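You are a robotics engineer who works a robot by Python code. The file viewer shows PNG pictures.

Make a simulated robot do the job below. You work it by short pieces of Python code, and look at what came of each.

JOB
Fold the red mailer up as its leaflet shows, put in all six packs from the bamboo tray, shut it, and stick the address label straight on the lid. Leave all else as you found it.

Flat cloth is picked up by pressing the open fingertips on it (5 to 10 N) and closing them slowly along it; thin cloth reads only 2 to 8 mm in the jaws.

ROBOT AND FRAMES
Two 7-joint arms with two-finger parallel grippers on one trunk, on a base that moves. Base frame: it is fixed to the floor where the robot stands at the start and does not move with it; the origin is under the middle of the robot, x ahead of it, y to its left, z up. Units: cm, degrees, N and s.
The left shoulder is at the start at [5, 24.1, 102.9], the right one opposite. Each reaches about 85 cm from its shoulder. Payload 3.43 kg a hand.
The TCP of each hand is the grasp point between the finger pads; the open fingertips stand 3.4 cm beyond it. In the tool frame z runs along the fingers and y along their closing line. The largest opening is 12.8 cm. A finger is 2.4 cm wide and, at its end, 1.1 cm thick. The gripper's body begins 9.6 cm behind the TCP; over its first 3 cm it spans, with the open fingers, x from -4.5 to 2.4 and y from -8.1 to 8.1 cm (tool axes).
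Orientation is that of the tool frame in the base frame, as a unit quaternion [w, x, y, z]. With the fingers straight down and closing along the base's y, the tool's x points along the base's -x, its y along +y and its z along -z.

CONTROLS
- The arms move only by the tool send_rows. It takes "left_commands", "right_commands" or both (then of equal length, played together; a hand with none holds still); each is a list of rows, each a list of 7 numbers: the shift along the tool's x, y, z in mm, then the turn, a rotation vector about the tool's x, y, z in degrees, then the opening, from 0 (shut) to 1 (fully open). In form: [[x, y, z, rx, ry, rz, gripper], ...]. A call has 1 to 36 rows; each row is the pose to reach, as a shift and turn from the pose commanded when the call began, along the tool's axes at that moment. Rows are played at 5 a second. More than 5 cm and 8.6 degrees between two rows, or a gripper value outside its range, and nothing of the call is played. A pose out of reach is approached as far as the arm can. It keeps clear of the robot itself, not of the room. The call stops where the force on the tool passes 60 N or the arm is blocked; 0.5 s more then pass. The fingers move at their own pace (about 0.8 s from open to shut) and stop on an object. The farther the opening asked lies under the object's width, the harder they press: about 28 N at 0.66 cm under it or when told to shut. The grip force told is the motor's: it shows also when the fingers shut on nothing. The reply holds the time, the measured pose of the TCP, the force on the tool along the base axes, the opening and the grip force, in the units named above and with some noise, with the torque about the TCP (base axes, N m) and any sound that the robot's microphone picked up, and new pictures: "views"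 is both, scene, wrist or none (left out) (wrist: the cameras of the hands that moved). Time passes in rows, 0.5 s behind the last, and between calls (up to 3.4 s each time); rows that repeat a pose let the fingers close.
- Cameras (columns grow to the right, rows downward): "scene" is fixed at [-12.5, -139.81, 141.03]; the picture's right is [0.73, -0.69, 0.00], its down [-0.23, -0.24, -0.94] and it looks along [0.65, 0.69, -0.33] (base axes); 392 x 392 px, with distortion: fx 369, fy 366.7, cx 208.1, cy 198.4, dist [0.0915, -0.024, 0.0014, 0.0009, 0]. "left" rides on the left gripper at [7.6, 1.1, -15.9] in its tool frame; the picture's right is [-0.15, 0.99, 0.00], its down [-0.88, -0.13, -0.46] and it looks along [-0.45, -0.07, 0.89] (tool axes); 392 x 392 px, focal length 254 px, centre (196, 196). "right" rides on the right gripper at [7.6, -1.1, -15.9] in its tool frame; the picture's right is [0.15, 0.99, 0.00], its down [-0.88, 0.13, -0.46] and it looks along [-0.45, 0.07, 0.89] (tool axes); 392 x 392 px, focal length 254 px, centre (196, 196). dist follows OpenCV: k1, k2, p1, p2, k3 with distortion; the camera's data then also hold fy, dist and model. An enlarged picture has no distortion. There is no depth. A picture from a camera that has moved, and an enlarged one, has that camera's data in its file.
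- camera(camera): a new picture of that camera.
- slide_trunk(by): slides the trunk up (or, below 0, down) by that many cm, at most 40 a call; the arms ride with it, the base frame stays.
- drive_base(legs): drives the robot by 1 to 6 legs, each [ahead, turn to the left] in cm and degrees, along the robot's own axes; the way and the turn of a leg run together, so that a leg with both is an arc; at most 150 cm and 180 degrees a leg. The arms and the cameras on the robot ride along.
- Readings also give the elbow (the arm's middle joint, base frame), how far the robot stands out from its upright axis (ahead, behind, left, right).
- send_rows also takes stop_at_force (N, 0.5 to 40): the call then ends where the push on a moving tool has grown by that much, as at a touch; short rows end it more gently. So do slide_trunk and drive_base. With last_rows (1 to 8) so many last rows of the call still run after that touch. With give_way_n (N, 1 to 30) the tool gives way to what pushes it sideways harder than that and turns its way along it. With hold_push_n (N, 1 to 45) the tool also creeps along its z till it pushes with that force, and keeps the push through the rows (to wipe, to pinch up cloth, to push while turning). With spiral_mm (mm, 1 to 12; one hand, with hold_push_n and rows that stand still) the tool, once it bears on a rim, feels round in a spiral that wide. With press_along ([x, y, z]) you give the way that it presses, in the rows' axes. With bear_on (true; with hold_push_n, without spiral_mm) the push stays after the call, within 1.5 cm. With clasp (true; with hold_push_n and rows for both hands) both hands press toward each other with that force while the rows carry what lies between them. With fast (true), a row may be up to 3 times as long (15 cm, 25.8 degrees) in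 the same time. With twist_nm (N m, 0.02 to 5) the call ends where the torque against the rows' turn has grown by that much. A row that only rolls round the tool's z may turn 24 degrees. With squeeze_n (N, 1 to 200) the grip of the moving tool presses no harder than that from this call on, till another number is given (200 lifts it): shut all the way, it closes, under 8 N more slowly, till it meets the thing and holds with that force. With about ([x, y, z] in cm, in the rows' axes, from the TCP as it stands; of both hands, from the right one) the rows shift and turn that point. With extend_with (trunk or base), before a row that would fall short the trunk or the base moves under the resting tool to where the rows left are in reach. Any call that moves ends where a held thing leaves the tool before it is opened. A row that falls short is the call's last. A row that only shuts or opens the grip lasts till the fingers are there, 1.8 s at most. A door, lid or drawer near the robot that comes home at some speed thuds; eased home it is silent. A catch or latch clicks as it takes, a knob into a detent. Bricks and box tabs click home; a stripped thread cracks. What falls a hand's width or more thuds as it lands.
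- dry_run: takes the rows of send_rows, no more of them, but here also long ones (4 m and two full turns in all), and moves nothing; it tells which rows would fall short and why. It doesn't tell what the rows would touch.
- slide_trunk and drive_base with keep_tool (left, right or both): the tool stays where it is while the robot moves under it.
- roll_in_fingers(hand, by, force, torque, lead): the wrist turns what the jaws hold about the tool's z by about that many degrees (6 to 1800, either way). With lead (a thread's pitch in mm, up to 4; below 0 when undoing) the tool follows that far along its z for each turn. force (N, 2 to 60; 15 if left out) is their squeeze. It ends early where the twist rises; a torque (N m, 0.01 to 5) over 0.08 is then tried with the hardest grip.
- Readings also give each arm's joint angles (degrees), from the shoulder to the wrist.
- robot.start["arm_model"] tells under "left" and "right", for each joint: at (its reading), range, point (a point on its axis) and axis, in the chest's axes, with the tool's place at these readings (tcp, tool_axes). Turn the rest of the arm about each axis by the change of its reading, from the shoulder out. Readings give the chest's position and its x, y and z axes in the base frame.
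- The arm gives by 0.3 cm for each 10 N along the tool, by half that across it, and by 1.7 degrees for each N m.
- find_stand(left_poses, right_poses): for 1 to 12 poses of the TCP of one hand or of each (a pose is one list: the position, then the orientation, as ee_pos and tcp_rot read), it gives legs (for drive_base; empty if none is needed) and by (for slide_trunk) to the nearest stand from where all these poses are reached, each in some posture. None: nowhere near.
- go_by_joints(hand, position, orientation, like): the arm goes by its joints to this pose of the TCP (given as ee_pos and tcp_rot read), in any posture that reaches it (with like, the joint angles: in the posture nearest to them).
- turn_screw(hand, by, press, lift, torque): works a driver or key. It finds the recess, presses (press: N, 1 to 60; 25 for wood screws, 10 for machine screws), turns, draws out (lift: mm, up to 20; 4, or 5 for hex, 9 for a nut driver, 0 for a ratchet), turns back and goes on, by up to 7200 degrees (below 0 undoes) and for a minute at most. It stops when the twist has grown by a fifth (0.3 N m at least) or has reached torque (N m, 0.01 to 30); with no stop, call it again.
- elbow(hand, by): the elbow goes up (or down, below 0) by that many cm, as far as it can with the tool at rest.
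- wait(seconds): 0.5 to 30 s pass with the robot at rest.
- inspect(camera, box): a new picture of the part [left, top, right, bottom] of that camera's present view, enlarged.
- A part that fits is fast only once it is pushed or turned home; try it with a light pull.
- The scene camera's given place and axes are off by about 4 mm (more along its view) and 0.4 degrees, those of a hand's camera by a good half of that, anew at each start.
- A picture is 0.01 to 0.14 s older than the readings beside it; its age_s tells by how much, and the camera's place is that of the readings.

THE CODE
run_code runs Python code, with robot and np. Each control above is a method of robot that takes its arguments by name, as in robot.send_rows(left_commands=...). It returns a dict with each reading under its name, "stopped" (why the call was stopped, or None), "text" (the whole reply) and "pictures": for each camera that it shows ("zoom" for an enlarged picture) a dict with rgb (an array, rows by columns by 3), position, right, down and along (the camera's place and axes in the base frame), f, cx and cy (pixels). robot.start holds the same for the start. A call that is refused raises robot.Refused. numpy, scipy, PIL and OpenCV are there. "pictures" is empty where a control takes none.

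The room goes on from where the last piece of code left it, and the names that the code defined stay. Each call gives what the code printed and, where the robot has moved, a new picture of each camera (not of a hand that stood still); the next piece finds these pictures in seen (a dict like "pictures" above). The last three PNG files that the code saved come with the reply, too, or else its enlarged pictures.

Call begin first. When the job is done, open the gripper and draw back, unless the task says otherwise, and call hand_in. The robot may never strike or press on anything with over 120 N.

Request:
begin()

```text
The code runs in /workdir/runs/start0.
clock: 0.0
left_ee_pos: [49.61, 31.21, 102.4]
left_tcp_rot: [0.0, 0.001, 1.0, 0.001]
left_force: [-0.5, -0.1, -0.1]
left_wrist_torque: [0.0, 0.02, -0.02]
left_width: 12.81
left_finger_force: 0.0
left_joint angles: [114.9, 44.9, -85.8, 75.4, -77.4, 115.2, -146.0]
left_elbow: [26.11, 44.51, 113.06]
right_ee_pos: [42.6, -11.41, 104.58]
right_tcp_rot: [0.0, 0.0, 1.0, 0.0]
right_force: [-0.2, 0.7, 0.0]
right_wrist_torque: [-0.01, 0.03, 0.0]
right_width: 12.8
right_finger_force: 0.1
right_joint angles: [113.2, 25.5, -74.6, 86.9, 111.6, -115.2, 69.2]
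right_elbow: [31.07, -35.75, 114.73]
trunk travel left (down, up): [-20.0, 20.1]
robot x, y, heading: [0.08, 0.35, -0.1]
stands out: [54.3, 28.0, 50.9, 42.6]
chest position: [0.09, 0.01, 102.91]
chest axes: [[1.0, 0.0, 0.0], [0.0, 1.0, 0.0], [0.0, 0.0, 1.0]]
at 0 s; pictures: scene, right, left
```

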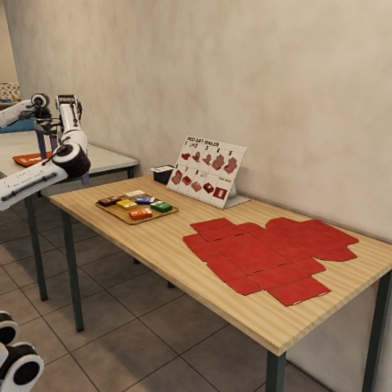

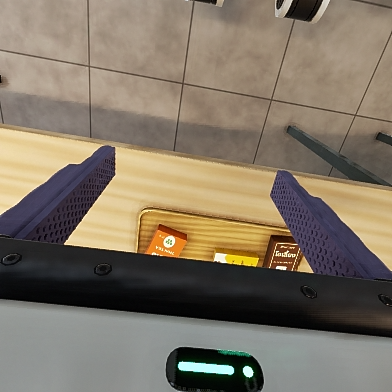

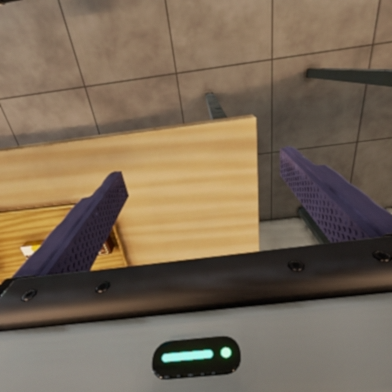

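```python
import json
print(robot.start.keys())
print(json.dumps(robot.start['arm_model'], default=lambda o: np.array(o).tolist()))
r=robot.inspect(camera='scene', box=[160,130,255,225])
r=robot.inspect(camera='scene', box=[175,180,370,330])
r=robot.inspect(camera='scene', box=[85,150,195,260])
print(r['text'])
```

```text
dict_keys(['stopped', 'text', 'clock', 'left_ee_pos', 'left_tcp_rot', 'left_force', 'left_wrist_torque', 'left_width', 'left_finger_force', 'left_joint angles', 'left_elbow', 'right_ee_pos', 'right_tcp_rot', 'right_force', 'right_wrist_torque', 'right_width', 'right_finger_force', 'right_joint angles', 'right_elbow', 'trunk travel left (down, up)', 'robot x, y, heading', 'stands out', 'chest position', 'chest axes', 'pictures', 'arm_model'])
{"left": {"at": [114.85, 44.95, -85.82, 75.45, -77.43, 115.16, -146.0], "range": [[-66.0, 170.0], [-23.0, 147.0], [-147.0, 147.0], [2.0, 144.0], [-164.0, 164.0], [-115.0, 115.0], [-172.0, 172.0]], "point": [[5.0, 17.68, 0.0], [5.0, 24.12, 0.0], [10.97, 30.69, 2.77], [26.13, 44.6, 9.95], [34.27, 41.47, 14.42], [49.58, 31.16, 23.1], [49.58, 31.15, 17.6]], "axis": [[0.0, -1.0, 0.0], [-0.4203, 0.0, 0.9074], [-0.6422, -0.7065, -0.2975], [0.4659, -0.0516, -0.8833], [-0.7506, 0.5057, -0.4254], [0.5588, 0.8293, -0.0001], [-0.0001, 0.0002, 1.0]], "slides": [false, false, false, false, false, false, false], "tcp": [49.58, 31.15, -0.5], "tool_axes": [[-1.0, -0.0004, -0.0001], [-0.0004, 1.0, -0.0002], [0.0001, -0.0002, -1.0]]}, "right": {"at": [113.15, 25.5, -74.62, 86.92, 111.56, -115.17, 69.18], "range": [[-66.0, 170.0], [-23.0, 147.0], [-147.0, 147.0], [2.0, 144.0], [-164.0, 164.0], [-115.0, 115.0], [-172.0, 172.0]], "point": [[5.0, -17.67, 0.0], [5.0, -24.11, 0.0], [12.72, -28.12, 3.3], [31.28, -35.72, 11.81], [36.0, -28.55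, 16.56], [42.56, -11.3, 25.24], [42.56, -11.29, 19.74]], "axis": [[0.0, -1.0, 0.0], [0.3931, 0.0, -0.9195], [0.8299, -0.4305, 0.3549], [-0.484, -0.2393, 0.8417], [0.3216, 0.8459, 0.4254], [0.9347, -0.3553, 0.0], [0.0, 0.0002, -1.0]], "slides": [false, false, false, false, false, false, false], "tcp": [42.56, -11.29, 1.64], "tool_axes": [[-1.0, 0.0, 0.0], [0.0, 1.0, 0.0002], [0.0, 0.0002, -1.0]]}}
3.55 times; it has an f, cx and cy of its own
at 0 s; pictures: 002_zoom.png, 003_zoom.png, 004_zoom.png
```

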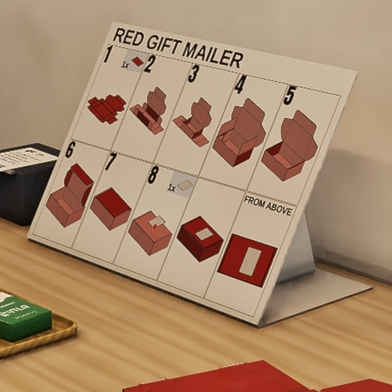

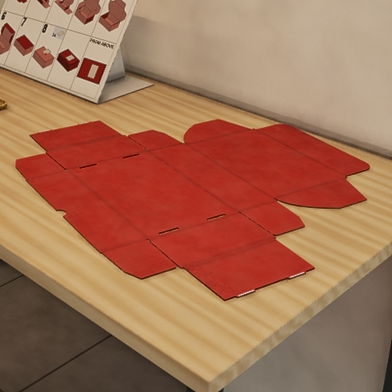

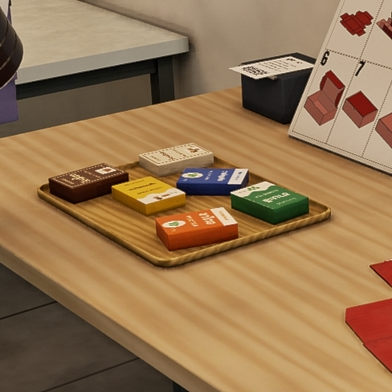

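```python
import numpy as np, cv2
from PIL import Image
from scipy.spatial.transform import Rotation as R
def save(img,name,scale=1):
    im=Image.fromarray(np.asarray(img).astype(np.uint8))
    if scale!=1: im=im.resize((int(im.width*scale),int(im.height*scale)),Image.LANCZOS)
    im.save(name)
a=robot.inspect(camera='scene', box=[165,135,215,185])['pictures']['zoom']
b=robot.inspect(camera='scene', box=[200,140,250,190])['pictures']['zoom']
c=robot.inspect(camera='scene', box=[180,165,230,215])['pictures']['zoom']
save(a['rgb'],'a.png',2);save(b['rgb'],'b.png',2);save(c['rgb'],'c.png',2)
print({k:v for k,v in a.items() if k!='rgb'})
print({k:v for k,v in robot.start['pictures']['scene'].items() if k!='rgb'})
```

```text
{'position': array([ -12.5 , -139.81,  141.03]), 'right': array([ 0.7259, -0.6878,  0.    ]), 'down': array([-0.2273, -0.2399, -0.9438]), 'along': array([ 0.6492,  0.6851, -0.3305]), 'f': 2879.6, 'cx': 337.0, 'cy': 497.1, 'age_s': 0.02}
{'position': array([ -12.5 , -139.81,  141.03]), 'right': array([ 0.7259, -0.6878,  0.    ]), 'down': array([-0.2273, -0.2399, -0.9438]), 'along': array([ 0.6492,  0.6851, -0.3305]), 'f': 369.0, 'cx': 208.1, 'cy': 198.4, 'fy': 366.7, 'dist': array([ 0.0915, -0.024 ,  0.0014,  0.0009,  0.    ]), 'model': 'radial', 'age_s': 0.02}
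at 0 s; pictures: a.png, b.png, c.png
```

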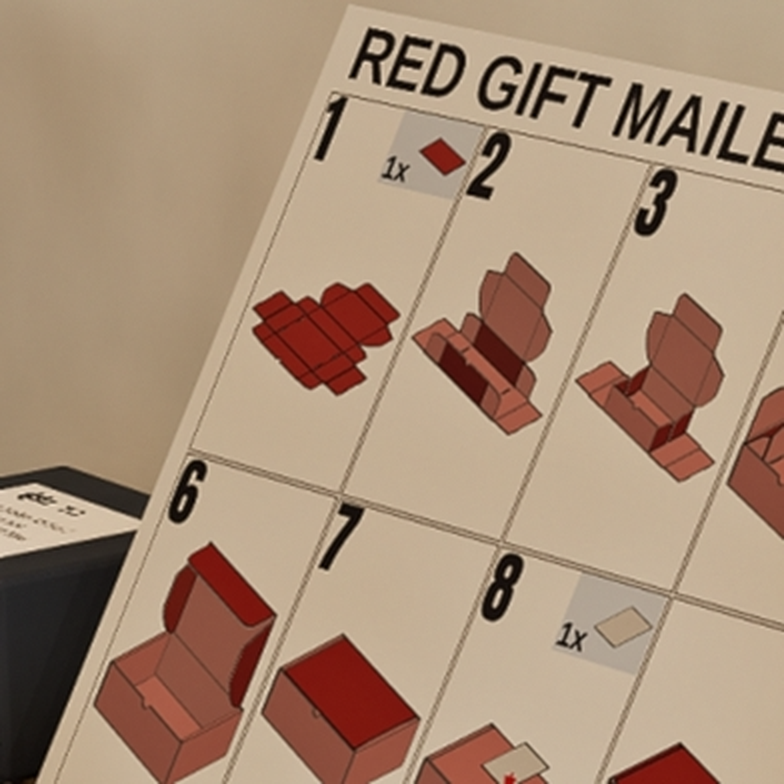

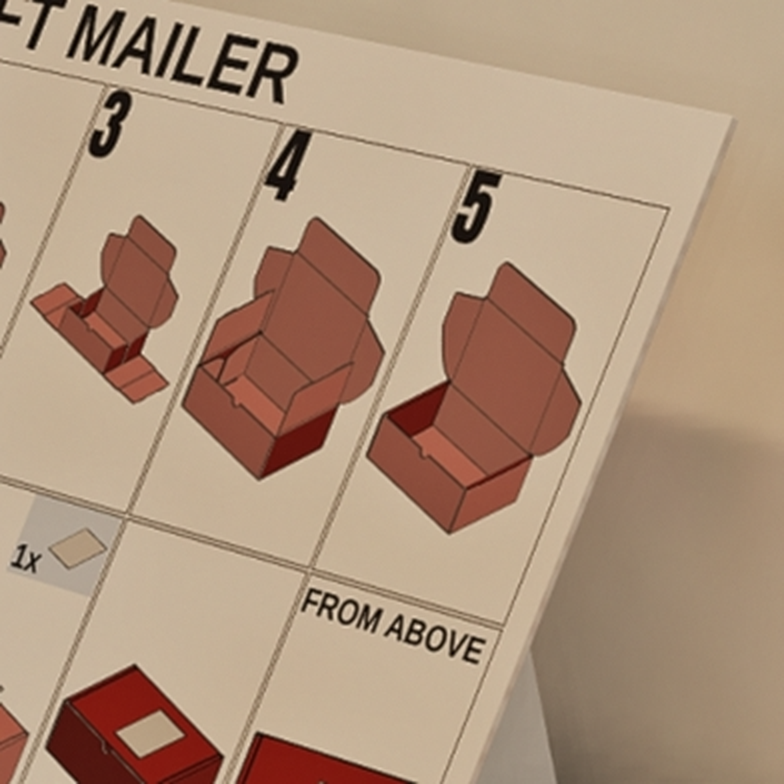

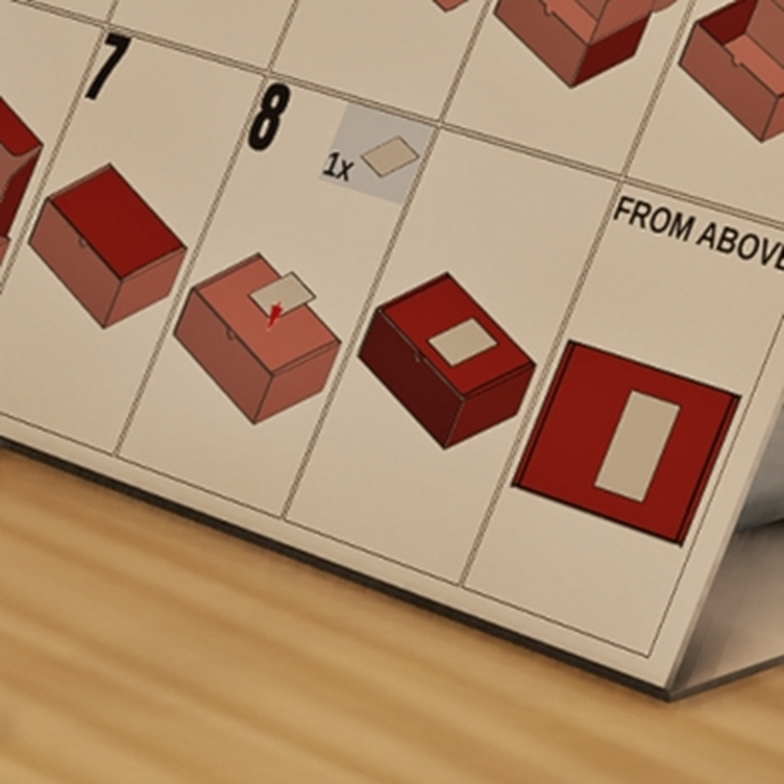

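```python
def ray(cam,u,v):
    f=cam['f']; fy=cam.get('fy',f)
    if 'dist' in cam:
        K=np.array([[f,0,cam['cx']],[0,fy,cam['cy']],[0,0,1.]])
        x,y=cv2.undistortPoints(np.array([[[u,v]]],float),K,np.array(cam['dist']))[0,0]
    else:
        x=(u-cam['cx'])/f; y=(v-cam['cy'])/fy
    d=np.array(cam['along'])+x*np.array(cam['right'])+y*np.array(cam['down'])
    return np.array(cam['position'],float), d/np.linalg.norm(d)
def onz(cam,u,v,z):
    o,d=ray(cam,u,v); return o+d*(z-o[2])/d[2]
def onplane(cam,u,v,p,n):
    o,d=ray(cam,u,v); n=np.array(n,float); return o+d*((np.array(p)-o)@n)/(d@n)
def tri(*obs):
    A=np.zeros((3,3));b=np.zeros(3);rs=[]
    for cam,u,v in obs:
        o,d=ray(cam,u,v);M=np.eye(3)-np.outer(d,d);A+=M;b+=M@o;rs.append((o,M))
    p=np.linalg.solve(A,b)
    return p,[round(float(np.linalg.norm(M@(p-o))),2) for o,M in rs]
def proj(cam,P):
    P=np.atleast_2d(np.array(P,float))-np.array(cam['position'])
    x=P@cam['right'];y=P@cam['down'];z=P@cam['along']
    x=x/z;y=y/z
    if 'dist' in cam:
        k1,k2,p1,p2,k3=cam['dist'];r2=x*x+y*y;s=1+k1*r2+k2*r2*r2+k3*r2**3
        x,y=x*s+2*p1*x*y+p2*(r2+2*x*x),y*s+p1*(r2+2*y*y)+2*p2*x*y
    return np.c_[cam['f']*x+cam['cx'],cam.get('fy',cam['f'])*y+cam['cy']]
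np.set_printoptions(precision=2,suppress=True,linewidth=150)
P0=robot.start['pictures']
print(tri((P0['scene'],49,197),(P0['left'],256,115)))
zt=tri((P0['scene'],49,197),(P0['left'],256,115))[0][2]
for nm,(u,v) in dict(tableFL=(49,197),tableFR=(277,349),tableBR=(391,243),tray=(133,224),tray2=(96,204),tray3=(179,209),blankFL=(183,238),blankFR=(245,296),sideR1=(287,306),sideR2=(331,290),lid1=(358,240),lid2=(316,219),leafL=(166,187),leafR=(223,209),lab=(160,180)).items():
    print(nm,onz(P0['scene'],u,v,zt))
```

```text
(array([49.6 , 39.67, 81.08]), [0.54, 0.54])
tableFL [50.19 39.72 81.08]
tableFR [  45.74 -100.81   81.08]
tableBR [119.47 -95.99  81.08]
tray [ 61.1  -17.52  81.08]
tray2 [61.75 14.8  81.08]
tray3 [ 85.6  -17.08  81.08]
blankFL [ 67.31 -41.89  81.08]
blankFR [ 55.89 -82.55  81.08]
sideR1 [ 60.63 -93.1   81.08]
sideR2 [ 76.12 -97.08  81.08]
lid1 [113.28 -87.04  81.08]
lid2 [120.09 -65.86  81.08]
leafL [101.67  13.66  81.08]
leafR [100.1  -30.82  81.08]
lab [107.35  26.73  81.08]
at 0 s; pictures: none, as the robot has not moved
```

```python
import time
S=dict(robot.start)
GR={'left':1.0,'right':1.0}
def upd(r):
    for k,v in r.items():
        if k not in('pictures',): S[k]=v
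    return r
def q2R(q): return R.from_quat([q[1],q[2],q[3],q[0]])
def R2q(r):
    q=r.as_quat(); return [float(q[3]),float(q[0]),float(q[1]),float(q[2])]
def pose(h): return np.array(S[h+'_ee_pos'],float), q2R(S[h+'_tcp_rot'])
def unit(v): v=np.array(v,float); return v/np.linalg.norm(v)
def frame(z,y=None,x=None):
    z=unit(z)
    if y is not None:
        y=np.array(y,float);y=unit(y-z*(y@z));x=np.cross(y,z)
    else:
        x=np.array(x,float);x=unit(x-z*(x@z));y=np.cross(z,x)
    return R.from_matrix(np.c_[x,y,z])
DOWN=frame([0,0,-1],y=[0,1,0])
def Rz(a): return R.from_euler('z',a,degrees=True)
def Ry(a): return R.from_euler('y',a,degrees=True)
def Rx(a): return R.from_euler('x',a,degrees=True)
def rel(p0,r0,p,r,g):
    return [float(a) for a in list(r0.inv().apply(np.array(p)-p0)*10)+list(np.degrees((r0.inv()*r).as_rotvec()))+[g]]
def interp(p0,r0,g0,wps,step,astep):
    out=[]
    for w in wps:
        p=p0 if w[0] is None else np.array(w[0],float); r=r0 if w[1] is None else w[1]; g=g0 if len(w)<3 or w[2] is None else w[2]
        rv=(r0.inv()*r).as_rotvec()
        n=max(1,int(np.ceil(max(np.linalg.norm(p-p0)/step,np.degrees(np.linalg.norm(rv))/astep)-1e-6)))
        if len(w)>3: n=max(n,w[3])
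        for i in range(1,n+1):
            out.append((p0+(p-p0)*i/n, r0*R.from_rotvec(rv*i/n), g))
        p0,r0,g0=p,r,g
    return out
def st(h=None):
    for a in ([h] if h else ['left','right']):
        p,r=pose(a);m=r.as_matrix()
        print(a,'p',p,'z',m[:,2],'y',m[:,1],'F',S[a+'_force'],'w',S[a+'_width'],'gf',S[a+'_finger_force'],'q',S[a+'_joint angles'])
def extra(r):
    keys=('clock','left_','right_','trunk travel','robot x','stands out','chest ')
    ls=[l for l in r['text'].split('\n') if not l.startswith(keys)]
    return ' | '.join(ls)
def play(tr,verbose=True,base=None,**kw):
    # tr: dict hand -> list of (p,r,g); played in chunks
    n=max(len(v) for v in tr.values())
    tr={h:v+[v[-1]]*(n-len(v)) for h,v in tr.items()}
    cur={h:(base[h] if base and h in base else pose(h)) for h in tr}
    i=0
    while i<n:
        j=min(n,i+36)
        args={h+'_commands':[rel(*cur[h],*w) for w in tr[h][i:j]] for h in tr}
        r=upd(robot.send_rows(**args,**kw))
        for h in tr: GR[h]=tr[h][j-1][2]; cur[h]=tr[h][j-1][:2]; CMD[h]=cur[h]
        e=extra(r)
        if verbose and e: print('>>',e)
        if r['stopped']:
            print('STOPPED',r['stopped'])
            for h in tr: CMD[h]=pose(h)
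            break
        i=j
    return r
CMD={h:pose(h) for h in GR}
def mv(h,*wps,step=3.0,astep=7.0,usecmd=False,**kw):
    p0,r0=CMD[h] if usecmd else pose(h)
    r=play({h:interp(p0,r0,GR[h],wps,step,astep)},base={h:(p0,r0)},**kw); st(h); return r
def mv2(L,Rr,step=3.0,astep=7.0,usecmd=False,**kw):
    b={h:(CMD[h] if usecmd else pose(h)) for h in GR}
    r=play({'left':interp(*b['left'],GR['left'],L,step,astep),'right':interp(*b['right'],GR['right'],Rr,step,astep)},base=b,**kw); st(); return r
def dry(h,*wps):
    p0,r0=pose(h)
    r=robot.dry_run(**{h+'_commands':[rel(p0,r0,w[0],w[1],GR[h]) for w in wps]}); print(r['text']); return r
def gj(h,p,r,like=None):
    kw={} if like is None else dict(like=[float(a) for a in like])
    x=upd(robot.go_by_joints(hand=h,position=[float(a) for a in p],orientation=R2q(r),**kw)); print('>>',extra(x)); CMD[h]=pose(h); st(h); return x
def cam(c): return robot.camera(camera=c)['pictures'][c]
def zoom(c,box): return robot.inspect(camera=c,box=[int(b) for b in box])['pictures']['zoom']
CAMP={'left':np.array([7.6,1.1,-15.9]),'right':np.array([7.6,-1.1,-15.9])}
print(robot.start['text'])
dry('left',([70,25,108],Ry(-25)*DOWN))
dry('right',([68,-8,108],Ry(-35)*DOWN))
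```

```text
clock: 0.0
left_ee_pos: [49.61, 31.21, 102.4]
left_tcp_rot: [0.0, 0.001, 1.0, 0.001]
left_force: [-0.5, -0.1, -0.1]
left_wrist_torque: [0.0, 0.02, -0.02]
left_width: 12.81
left_finger_force: 0.0
left_joint angles: [114.9, 44.9, -85.8, 75.4, -77.4, 115.2, -146.0]
left_elbow: [26.11, 44.51, 113.06]
right_ee_pos: [42.6, -11.41, 104.58]
right_tcp_rot: [0.0, 0.0, 1.0, 0.0]
right_force: [-0.2, 0.7, 0.0]
right_wrist_torque: [-0.01, 0.03, 0.0]
right_width: 12.8
right_finger_force: 0.1
right_joint angles: [113.2, 25.5, -74.6, 86.9, 111.6, -115.2, 69.2]
right_elbow: [31.07, -35.75, 114.73]
trunk travel left (down, up): [-20.0, 20.1]
robot x, y, heading: [0.08, 0.35, -0.1]
stands out: [54.3, 28.0, 50.9, 42.6]
chest position: [0.09, 0.01, 102.91]
chest axes: [[1.0, 0.0, 0.0], [0.0, 1.0, 0.0], [0.0, 0.0, 1.0]]
every row is in reach
every row is in reach
at 0 s; pictures: scene
```

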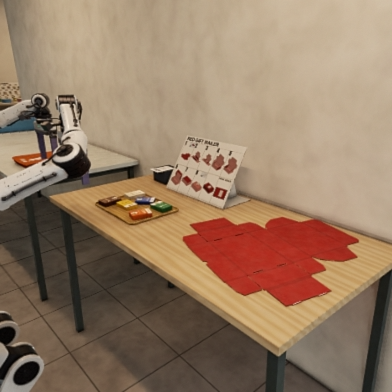

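```python
mv2([([76,25,110],Ry(-35)*DOWN)],[([76,-8,108],Ry(-58)*DOWN)])
```

```text
>> left hand out of reach, approached as far as the arm can: row 9 (row 9: joint 7 at its end (1 is at the shoulder); short by 2.1 cm and 2.0 degrees) | left joints allow a turn about the tool's z of: [0.0, -340.0] | right joints allow a turn about the tool's z of: [120.0, -220.0]
left p [ 71.44  26.01 108.57] z [ 0.49  0.   -0.87] y [-0.  1. -0.] F [-0.4, 0.2, -0.5] w 12.81 gf 0.2 q [115.9, 10.6, -91.9, 17.9, -88.7, 86.0, -172.5]
right p [ 67.52  -8.68 107.04] z [ 0.69 -0.   -0.72] y [ 0.  1. -0.] F [-0.5, 0.0, -0.3] w 12.8 gf 0.0 q [115.9, 15.8, -92.3, 66.6, 76.9, -77.0, 52.6]
at 2 s; pictures: scene, right, left
```

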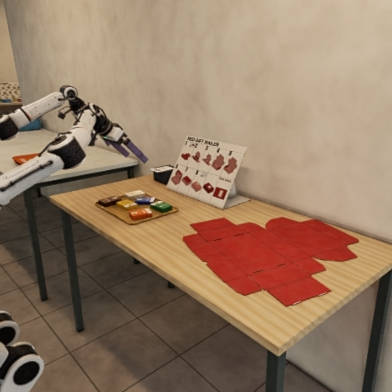

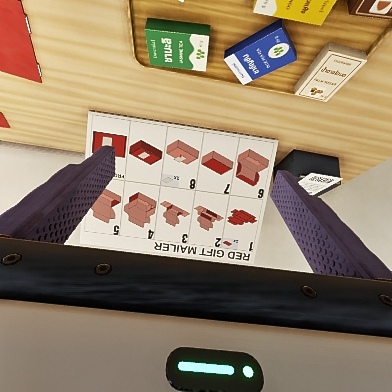

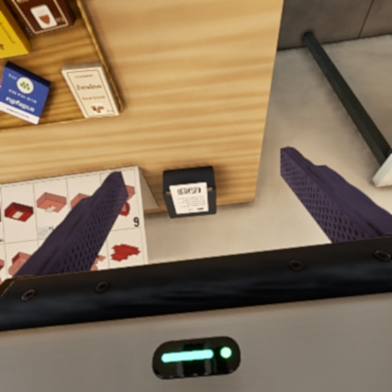

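```python
def show(p,name,rot=False,scale=2):
    im=p['rgb'] if isinstance(p,dict) else p
    save(im[::-1,::-1] if rot else im,name,scale)
a=zoom('right',[80,105,190,215]); show(a,'a.png',True)
b=zoom('right',[175,130,285,240]); show(b,'b.png',True)
c=zoom('left',[150,155,225,230]); show(c,'c.png',True)
LAB_L1=c; LEAF1=a; V1=dict(seen)
```

```text
at 2 s; pictures: a.png, b.png, c.png
```

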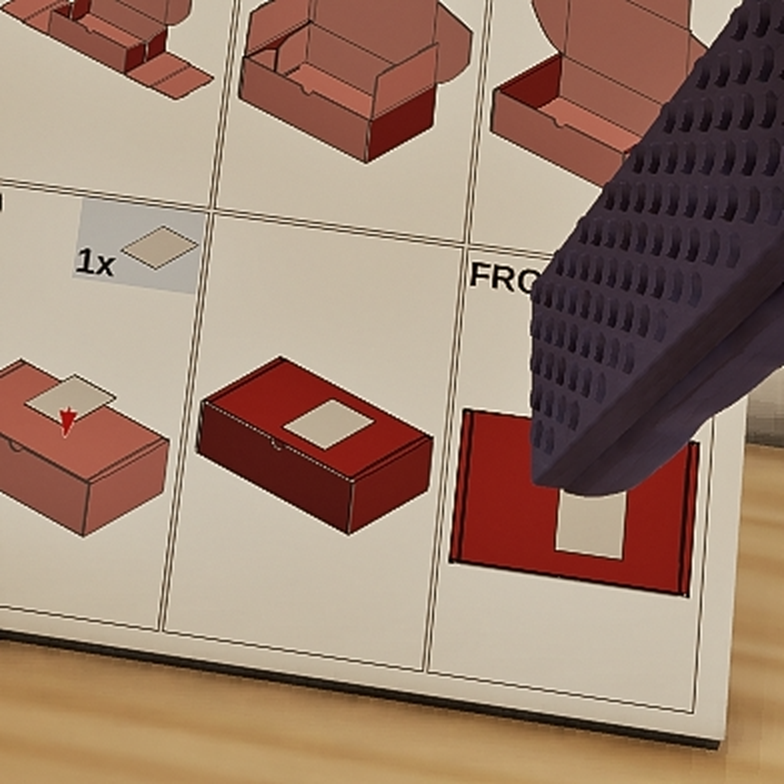

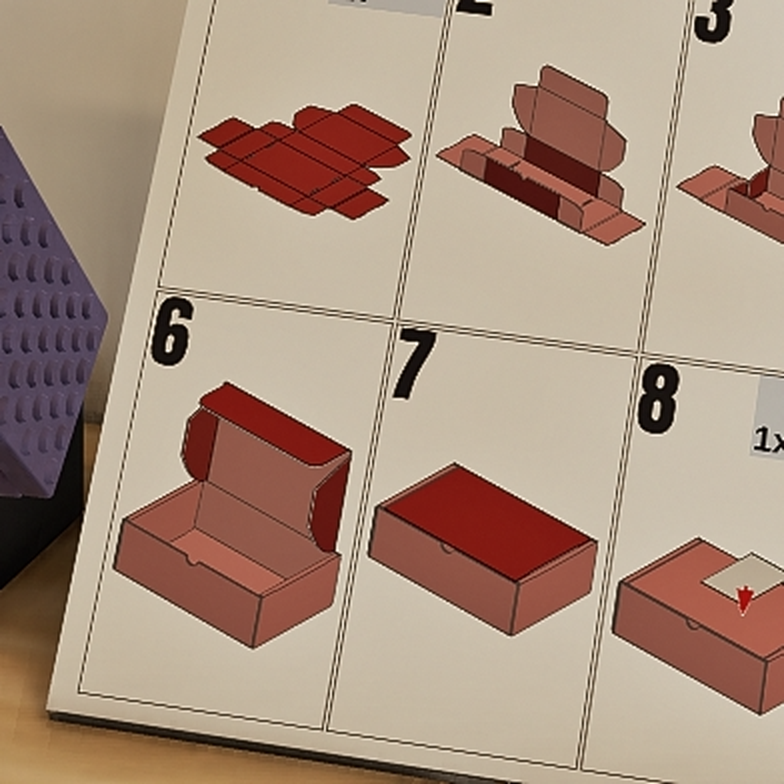

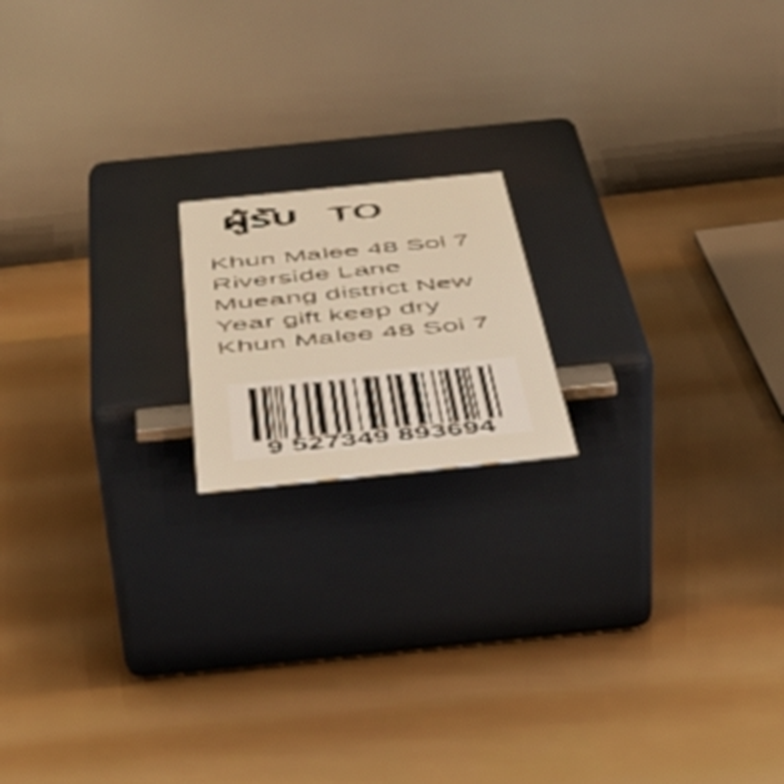

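```python
mv('right',([74,-20,104],Ry(-60)*DOWN))
```

```text
>> right joints allow a turn about the tool's z of: [180.0, -240.0]
right p [ 73.92 -20.02 103.85] z [ 0.86  0.   -0.5 ] y [0. 1. 0.] F [-0.3, -0.4, -0.4] w 12.8 gf 0.2 q [108.7, 32.7, -96.4, 76.5, 58.4, -56.3, 55.6]
at 4 s; pictures: scene, right
```

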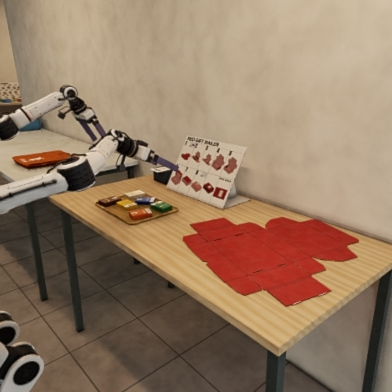

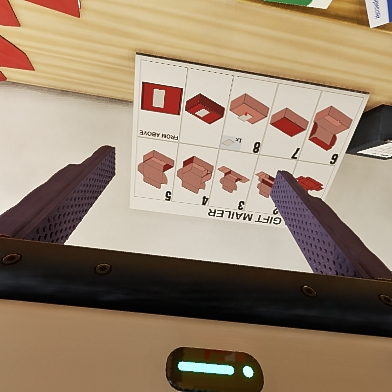

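```python
a=zoom('right',[130,65,195,130]); show(a,'a.png',True)
b=zoom('right',[130,135,215,220]); show(b,'b.png',True)
c=zoom('right',[210,145,280,215]); show(c,'c.png',True)
LEAF2=a; V2=dict(seen)
print(tri((V2['right'],135,52),(V1['right'],89,111),(V2['scene'],223,209)))
print(tri((V2['right'],369,93),(V1['right'],279,140),(V2['scene'],166,187)))
```

```text
(array([ 98.84, -31.46,  80.58]), [0.73, 0.31, 1.04])
(array([98.27, 10.16, 81.35]), [0.81, 0.58, 1.35])
at 4 s; pictures: a.png, b.png, c.png
```

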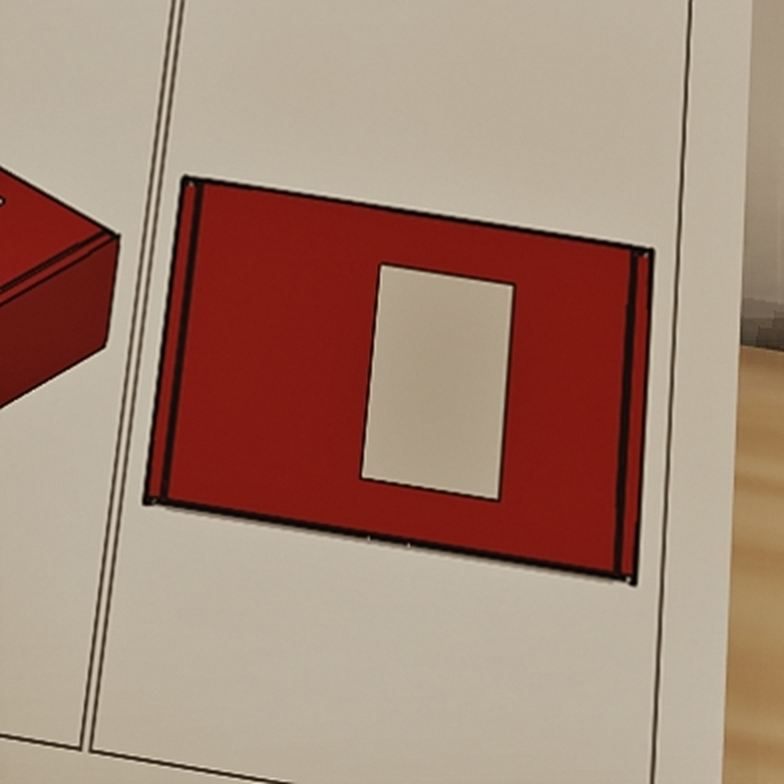

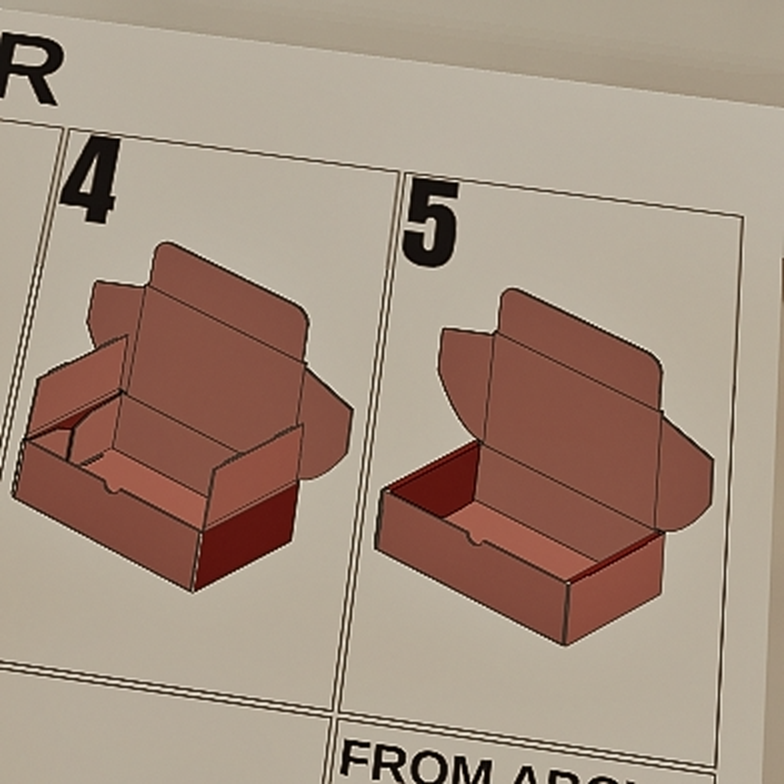

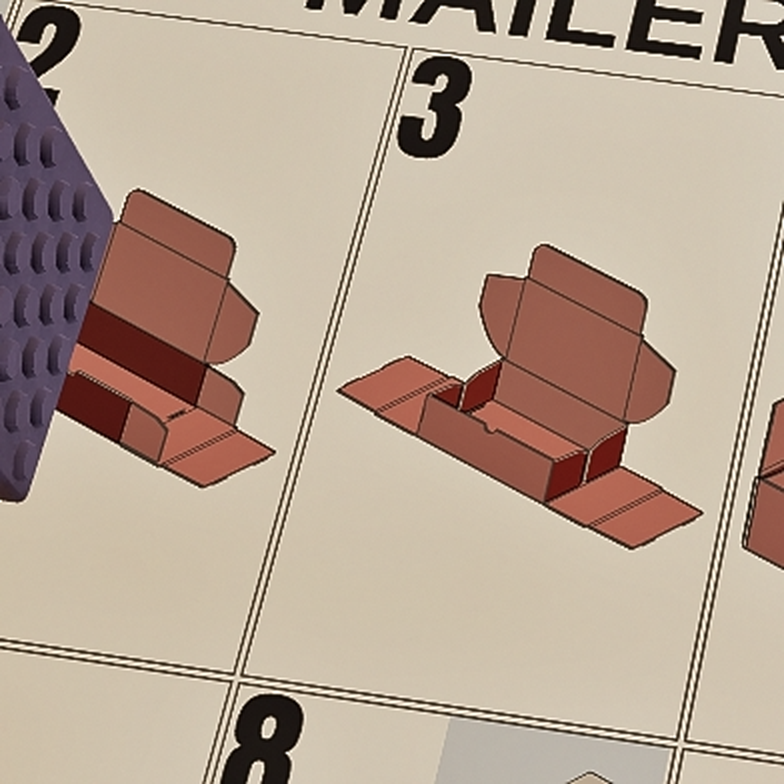

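```python
H=cv2.getPerspectiveTransform(np.float32([[183,176],[654,250],[636,585],[144,504]]),np.float32([[0,1],[1,1],[1,0],[0,0]]))
print(cv2.perspectiveTransform(np.float32([[[381,263],[515,285],[499,501],[360,478]]]),H).round(3).tolist())
mv2([([48,24,108],Ry(-10)*DOWN)],[([48,-20,108],Ry(-10)*DOWN)])
r=upd(robot.drive_base(legs=[[0,-90],[60,0],[0,90]])); print(r['text'])
```

```text
[[[0.4339999854564667, 0.8270000219345093], [0.7160000205039978, 0.824999988079071], [0.7149999737739563, 0.17599999904632568], [0.4309999942779541, 0.1770000010728836]]]
>> left joints allow a turn about the tool's z of: [40.0, -320.0] | right joints allow a turn about the tool's z of: [130.0, -220.0]
left p [ 48.3   24.18 108.09] z [ 0.17 -0.   -0.99] y [ 0.  1. -0.] F [-0.3, 0.1, 0.0] w 12.81 gf 0.1 q [128.5, 40.4, -93.8, 82.4, -69.8, 107.2, -135.6]
right p [ 48.28 -19.86 108.4 ] z [ 0.17  0.   -0.99] y [-0.  1.  0.] F [0.6, -0.1, -0.9] w 12.8 gf 0.1 q [126.9, 35.1, -90.9, 81.5, 110.5, -107.3, 49.2]
clock: 17.3
left_ee_pos: [49.72, -36.07, 108.0]
left_tcp_rot: [0.087, 0.003, 0.996, -0.002]
left_force: [-0.7, -0.6, -0.4]
left_wrist_torque: [0.02, -0.01, 0.02]
left_width: 12.81
left_finger_force: 0.2
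left_joint angles: [129.0, 40.6, -94.9, 82.7, -69.3, 106.5, -135.7]
left_elbow: [25.87, -17.24, 118.31]
right_ee_pos: [49.32, -80.16, 108.2]
right_tcp_rot: [0.085, 0.002, 0.996, 0.001]
right_force: [-0.2, -0.1, -0.2]
right_wrist_torque: [-0.01, 0.02, 0.0]
right_width: 12.8
right_finger_force: 0.1
right_joint angles: [126.5, 35.2, -90.8, 81.8, 110.2, -107.2, 49.3]
right_elbow: [27.15, -100.81, 118.61]
trunk travel left (down, up): [-20.1, 20.0]
robot x, y, heading: [1.38, -60.03, -0.2]
stands out: [51.1, 28.0, 49.3, 46.7]
chest position: [1.28, -59.87, 102.91]
chest axes: [[1.0, -0.0081, -0.0001], [0.0081, 1.0, 0.0002], [0.0001, -0.0002, 1.0]]
at 17 s; pictures: scene, right, left
```

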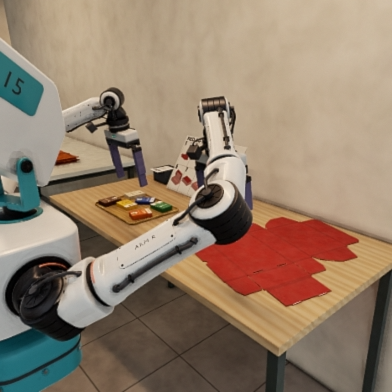

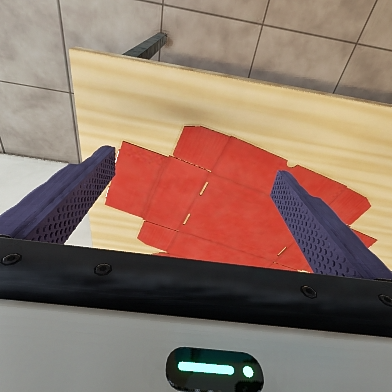

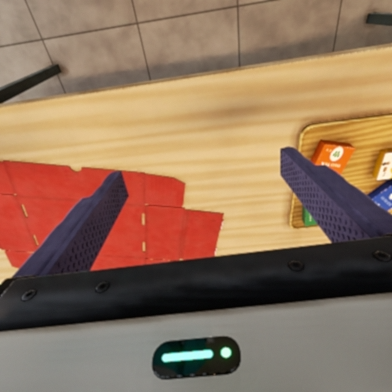

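```python
def ortho(c,z,xr,yr,ppc=10,grid=5):
    # top view: up = +x, left = +y
    xs=np.arange(xr[1],xr[0],-1/ppc); ys=np.arange(yr[1],yr[0],-1/ppc)
    X,Y=np.meshgrid(xs,ys,indexing='ij')
    uv=proj(c,np.c_[X.ravel(),Y.ravel(),np.full(X.size,z)]).astype(np.float32)
    im=cv2.remap(np.ascontiguousarray(c['rgb']),uv[:,0].reshape(X.shape)-0.5,uv[:,1].reshape(X.shape)-0.5,cv2.INTER_CUBIC)
    if grid: im=addgrid(im,xr,yr,ppc,grid)
    return im
def addgrid(im,xr,yr,ppc,grid):
    im=im.copy()
    for x in np.arange(np.ceil(xr[0]/grid)*grid,xr[1]+.01,grid):
        v=int(round((xr[1]-x)*ppc)); cv2.putText(im,'%g'%x,(2,v-2),0,0.4,(0,255,255),1)
        for y in np.arange(np.ceil(yr[0]/grid)*grid,yr[1]+.01,grid):
            u=int(round((yr[1]-y)*ppc)); cv2.drawMarker(im,(u,v),(0,255,255),cv2.MARKER_CROSS,5,1)
    for y in np.arange(np.ceil(yr[0]/grid)*grid,yr[1]+.01,grid):
        u=int(round((yr[1]-y)*ppc)); cv2.putText(im,'%g'%y,(u-12,12),0,0.4,(0,255,255),1)
    return im
def hires(c,n=2,rows=(0,262)):
    # mosaic of enlarged pictures as one camera
    base=cam(c); k=n; W=392*k
    out=np.zeros((W,W,3),np.uint8); s=392//k
    big=dict(base); big.update(f=base['f']*k,cx=base['cx']*k,cy=base['cy']*k)
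    for key in('dist','fy'): big.pop(key,None)
    for i in range(k):
        if c!='scene' and i*s>rows[1]: continue
        for j in range(k):
            z=zoom(c,[j*s,i*s,(j+1)*s,(i+1)*s])
            sc=big['f']/z['f']
            M=np.float32([[sc,0,big['cx']-sc*z['cx']+0.5*sc-0.5],[0,sc,big['cy']-sc*z['cy']+0.5*sc-0.5]])
            w=cv2.warpAffine(z['rgb'],M,(W,W),flags=cv2.INTER_LINEAR); m=cv2.warpAffine(np.full(z['rgb'].shape[:2],255,np.uint8),M,(W,W))>250
            out[m]=w[m]
    big['rgb']=out
    return big
mv('right',([68,-72,116],Ry(-5)*DOWN))
A1=hires('right',2); save(A1['rgb'],'a.png')
save(ortho(A1,81,(45,125),(-105,-25),12),'b.png')
```

```text
>> right hand out of reach, approached as far as the arm can: row 5 (row 5: joint 6 at its end (1 is at the shoulder); short by 1.5 cm and 0.0 degrees) | right joints allow a turn about the tool's z of: [160.0, -190.0]
right p [ 59.55 -75.6  112.52] z [ 0.13  0.   -0.99] y [-0.  1.  0.] F [1.0, -0.7, 0.1] w 12.8 gf 0.0 q [124.3, -3.6, -102.3, 9.7, 108.9, -114.2, 14.0]
at 19 s; pictures: scene, right, a.png, b.png
```

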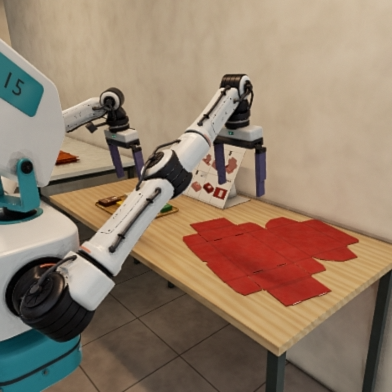

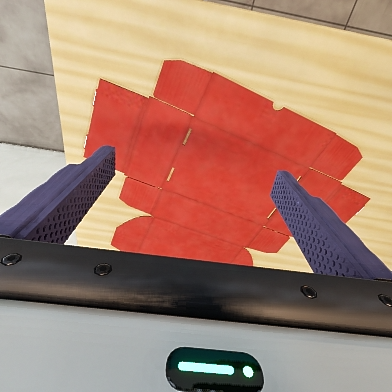

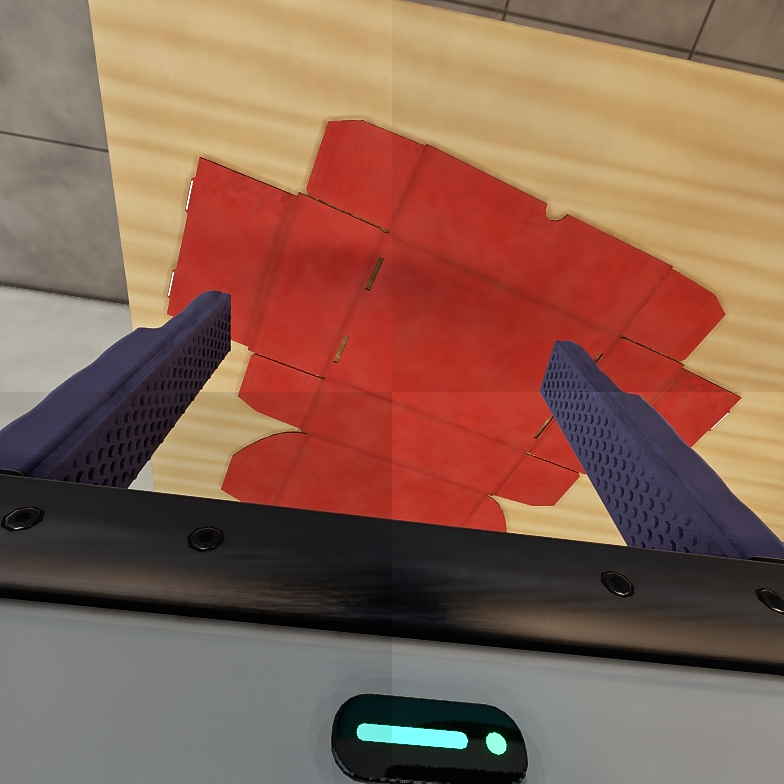

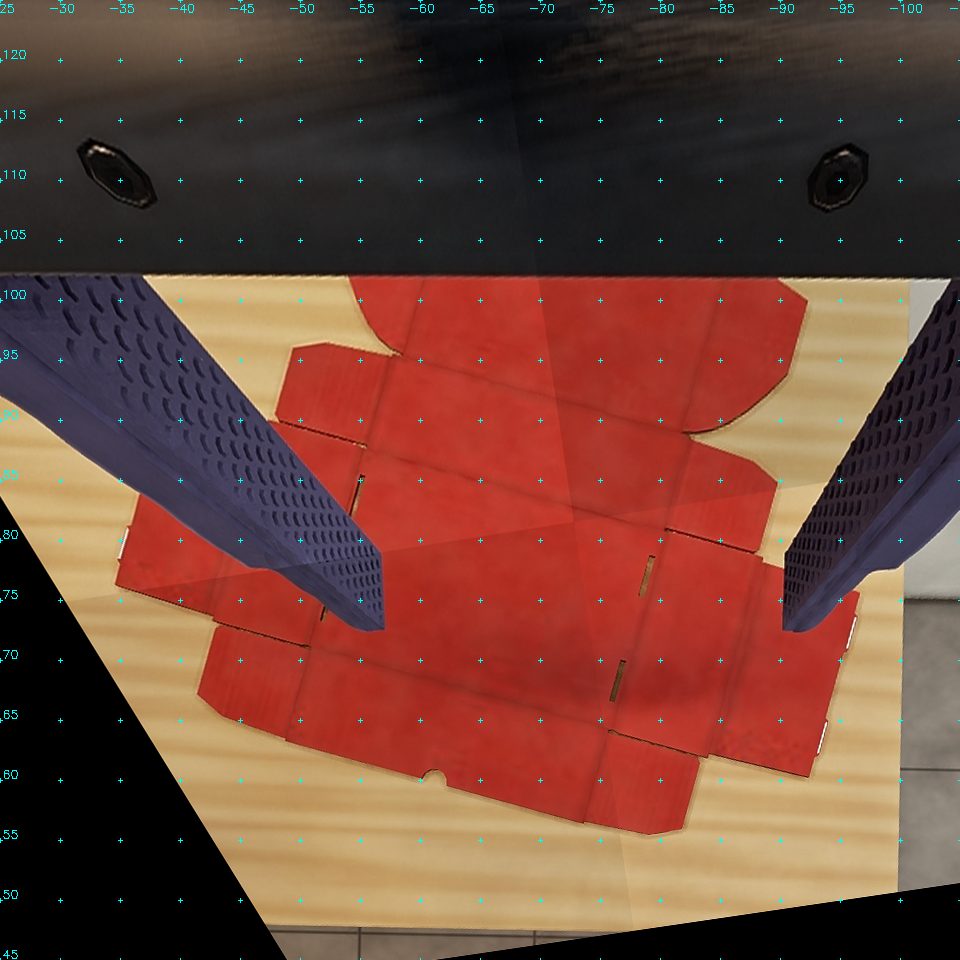

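```python
from scipy.optimize import least_squares
AM=robot.start['arm_model']
def fk_local(h,q):
    m=AM[h]; Rm=np.eye(3); t=np.zeros(3); pts=[]; axs=[]
    for i in range(7):
        p=np.array(m['point'][i]); a=unit(m['axis'][i])
        pts.append(Rm@p+t); axs.append(Rm@a)
        Ri=R.from_rotvec(a*np.radians(q[i]-m['at'][i])).as_matrix()
        t=t+Rm@(p-Ri@p); Rm=Rm@Ri
    T=np.array(m['tool_axes']).T
    return Rm@np.array(m['tcp'])+t, Rm@T, np.array(pts), np.array(axs)
def chest(): return np.array(S['chest position']), np.array(S['chest axes']).T
def fk(h,q,ch=None):
    c,A=ch or chest(); p,M,pts,axs=fk_local(h,q)
    return c+A@p, A@M, c+pts@A.T, axs@A.T
for h in GR:
    p,M,pts,axs=fk(h,S[h+'_joint angles']); print(h,p,S[h+'_ee_pos'],M[:,2],pose(h)[1].as_matrix()[:,2],pts[3],S[h+'_elbow'])
    print(np.linalg.norm(pts[3]-pts[1]),np.linalg.norm(pts[5]-pts[3]),np.linalg.norm(p-pts[5]))
def mkchest(x,y,hd,z): return np.array([x,y,z],float), Rz(hd).as_matrix()
def ik(h,p,r,q0=None,ch=None,margin=4,it=60,center=0.0):
    rg=np.array(AM[h]['range']); lo=rg[:,0]+margin; hi=rg[:,1]-margin
    q=np.clip(np.array(S[h+'_joint angles'] if q0 is None else q0,float),lo,hi); Rt=r.as_matrix(); p=np.array(p,float)
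    mid=(lo+hi)/2; half=(hi-lo)/2
    for k in range(it):
        pp,M,pts,axs=fk(h,q,ch)
        e=np.r_[p-pp,R.from_matrix(Rt@M.T).as_rotvec()*20]
        if np.linalg.norm(e)<0.02 and (center==0 or k>25): break
        J=np.r_[np.cross(axs,pp-pts).T,axs.T*20]
        n=np.linalg.norm(e); 
        if n>8: e=e*8/n
        free=np.ones(7,bool)
        for _ in range(3):
            Jf=J*free; Ji=Jf.T@np.linalg.inv(Jf@Jf.T+1.0*np.eye(6)); dq=np.degrees(Ji@e)
            if center and k<it-15:
                g=-center*((q-mid)/half)**3*10*free
                dq=dq+(np.eye(7)-Ji@Jf)@g
            bad=((q+dq<lo)|(q+dq>hi))&free
            if not bad.any(): break
            q=np.where(bad,np.clip(q+dq,lo,hi),q); free&=~bad
        q=np.clip(q+dq*free,lo,hi)
    pp,M,pts,axs=fk(h,q,ch)
    return q,float(np.linalg.norm(p-pp)),float(np.degrees(R.from_matrix(Rt@M.T).magnitude()))
t=time.time();print(ik('right',[60,-70,90],DOWN,center=1),time.time()-t)
print(S['stands out'])
z=zoom('scene',[225,255,335,325]); show(z,'a.png')
z=zoom('scene',[265,200,365,280]); show(z,'b.png')
z=zoom('scene',[220,110,285,215]); show(z,'c.png')
```

```text
left [ 49.75 -36.03 107.93] [49.77, -36.13, 108.01] [ 0.17 -0.   -0.99] [ 0.17 -0.   -0.99] [ 26.01 -17.3  118.28] [26.08, -17.38, 118.42]
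31.063675460690263 30.058358706751992 23.600030478130808
right [ 59.69 -75.53 112.51] [59.55, -75.6, 112.52] [ 0.13  0.   -0.99] [ 0.13  0.   -0.99] [ 31.8  -80.3  119.75] [31.92, -80.45, 119.87]
31.063639756301896 30.06622735099772 23.600019624254102
(array([  98.34,   10.25,  -82.99,   51.17,   91.14, -101.71,   41.09]), 0.0034342966719373698, 0.026502752254122495) 0.03632307052612305
[61.8, 28.0, 49.2, 29.5]
at 19 s; pictures: a.png, b.png, c.png
```

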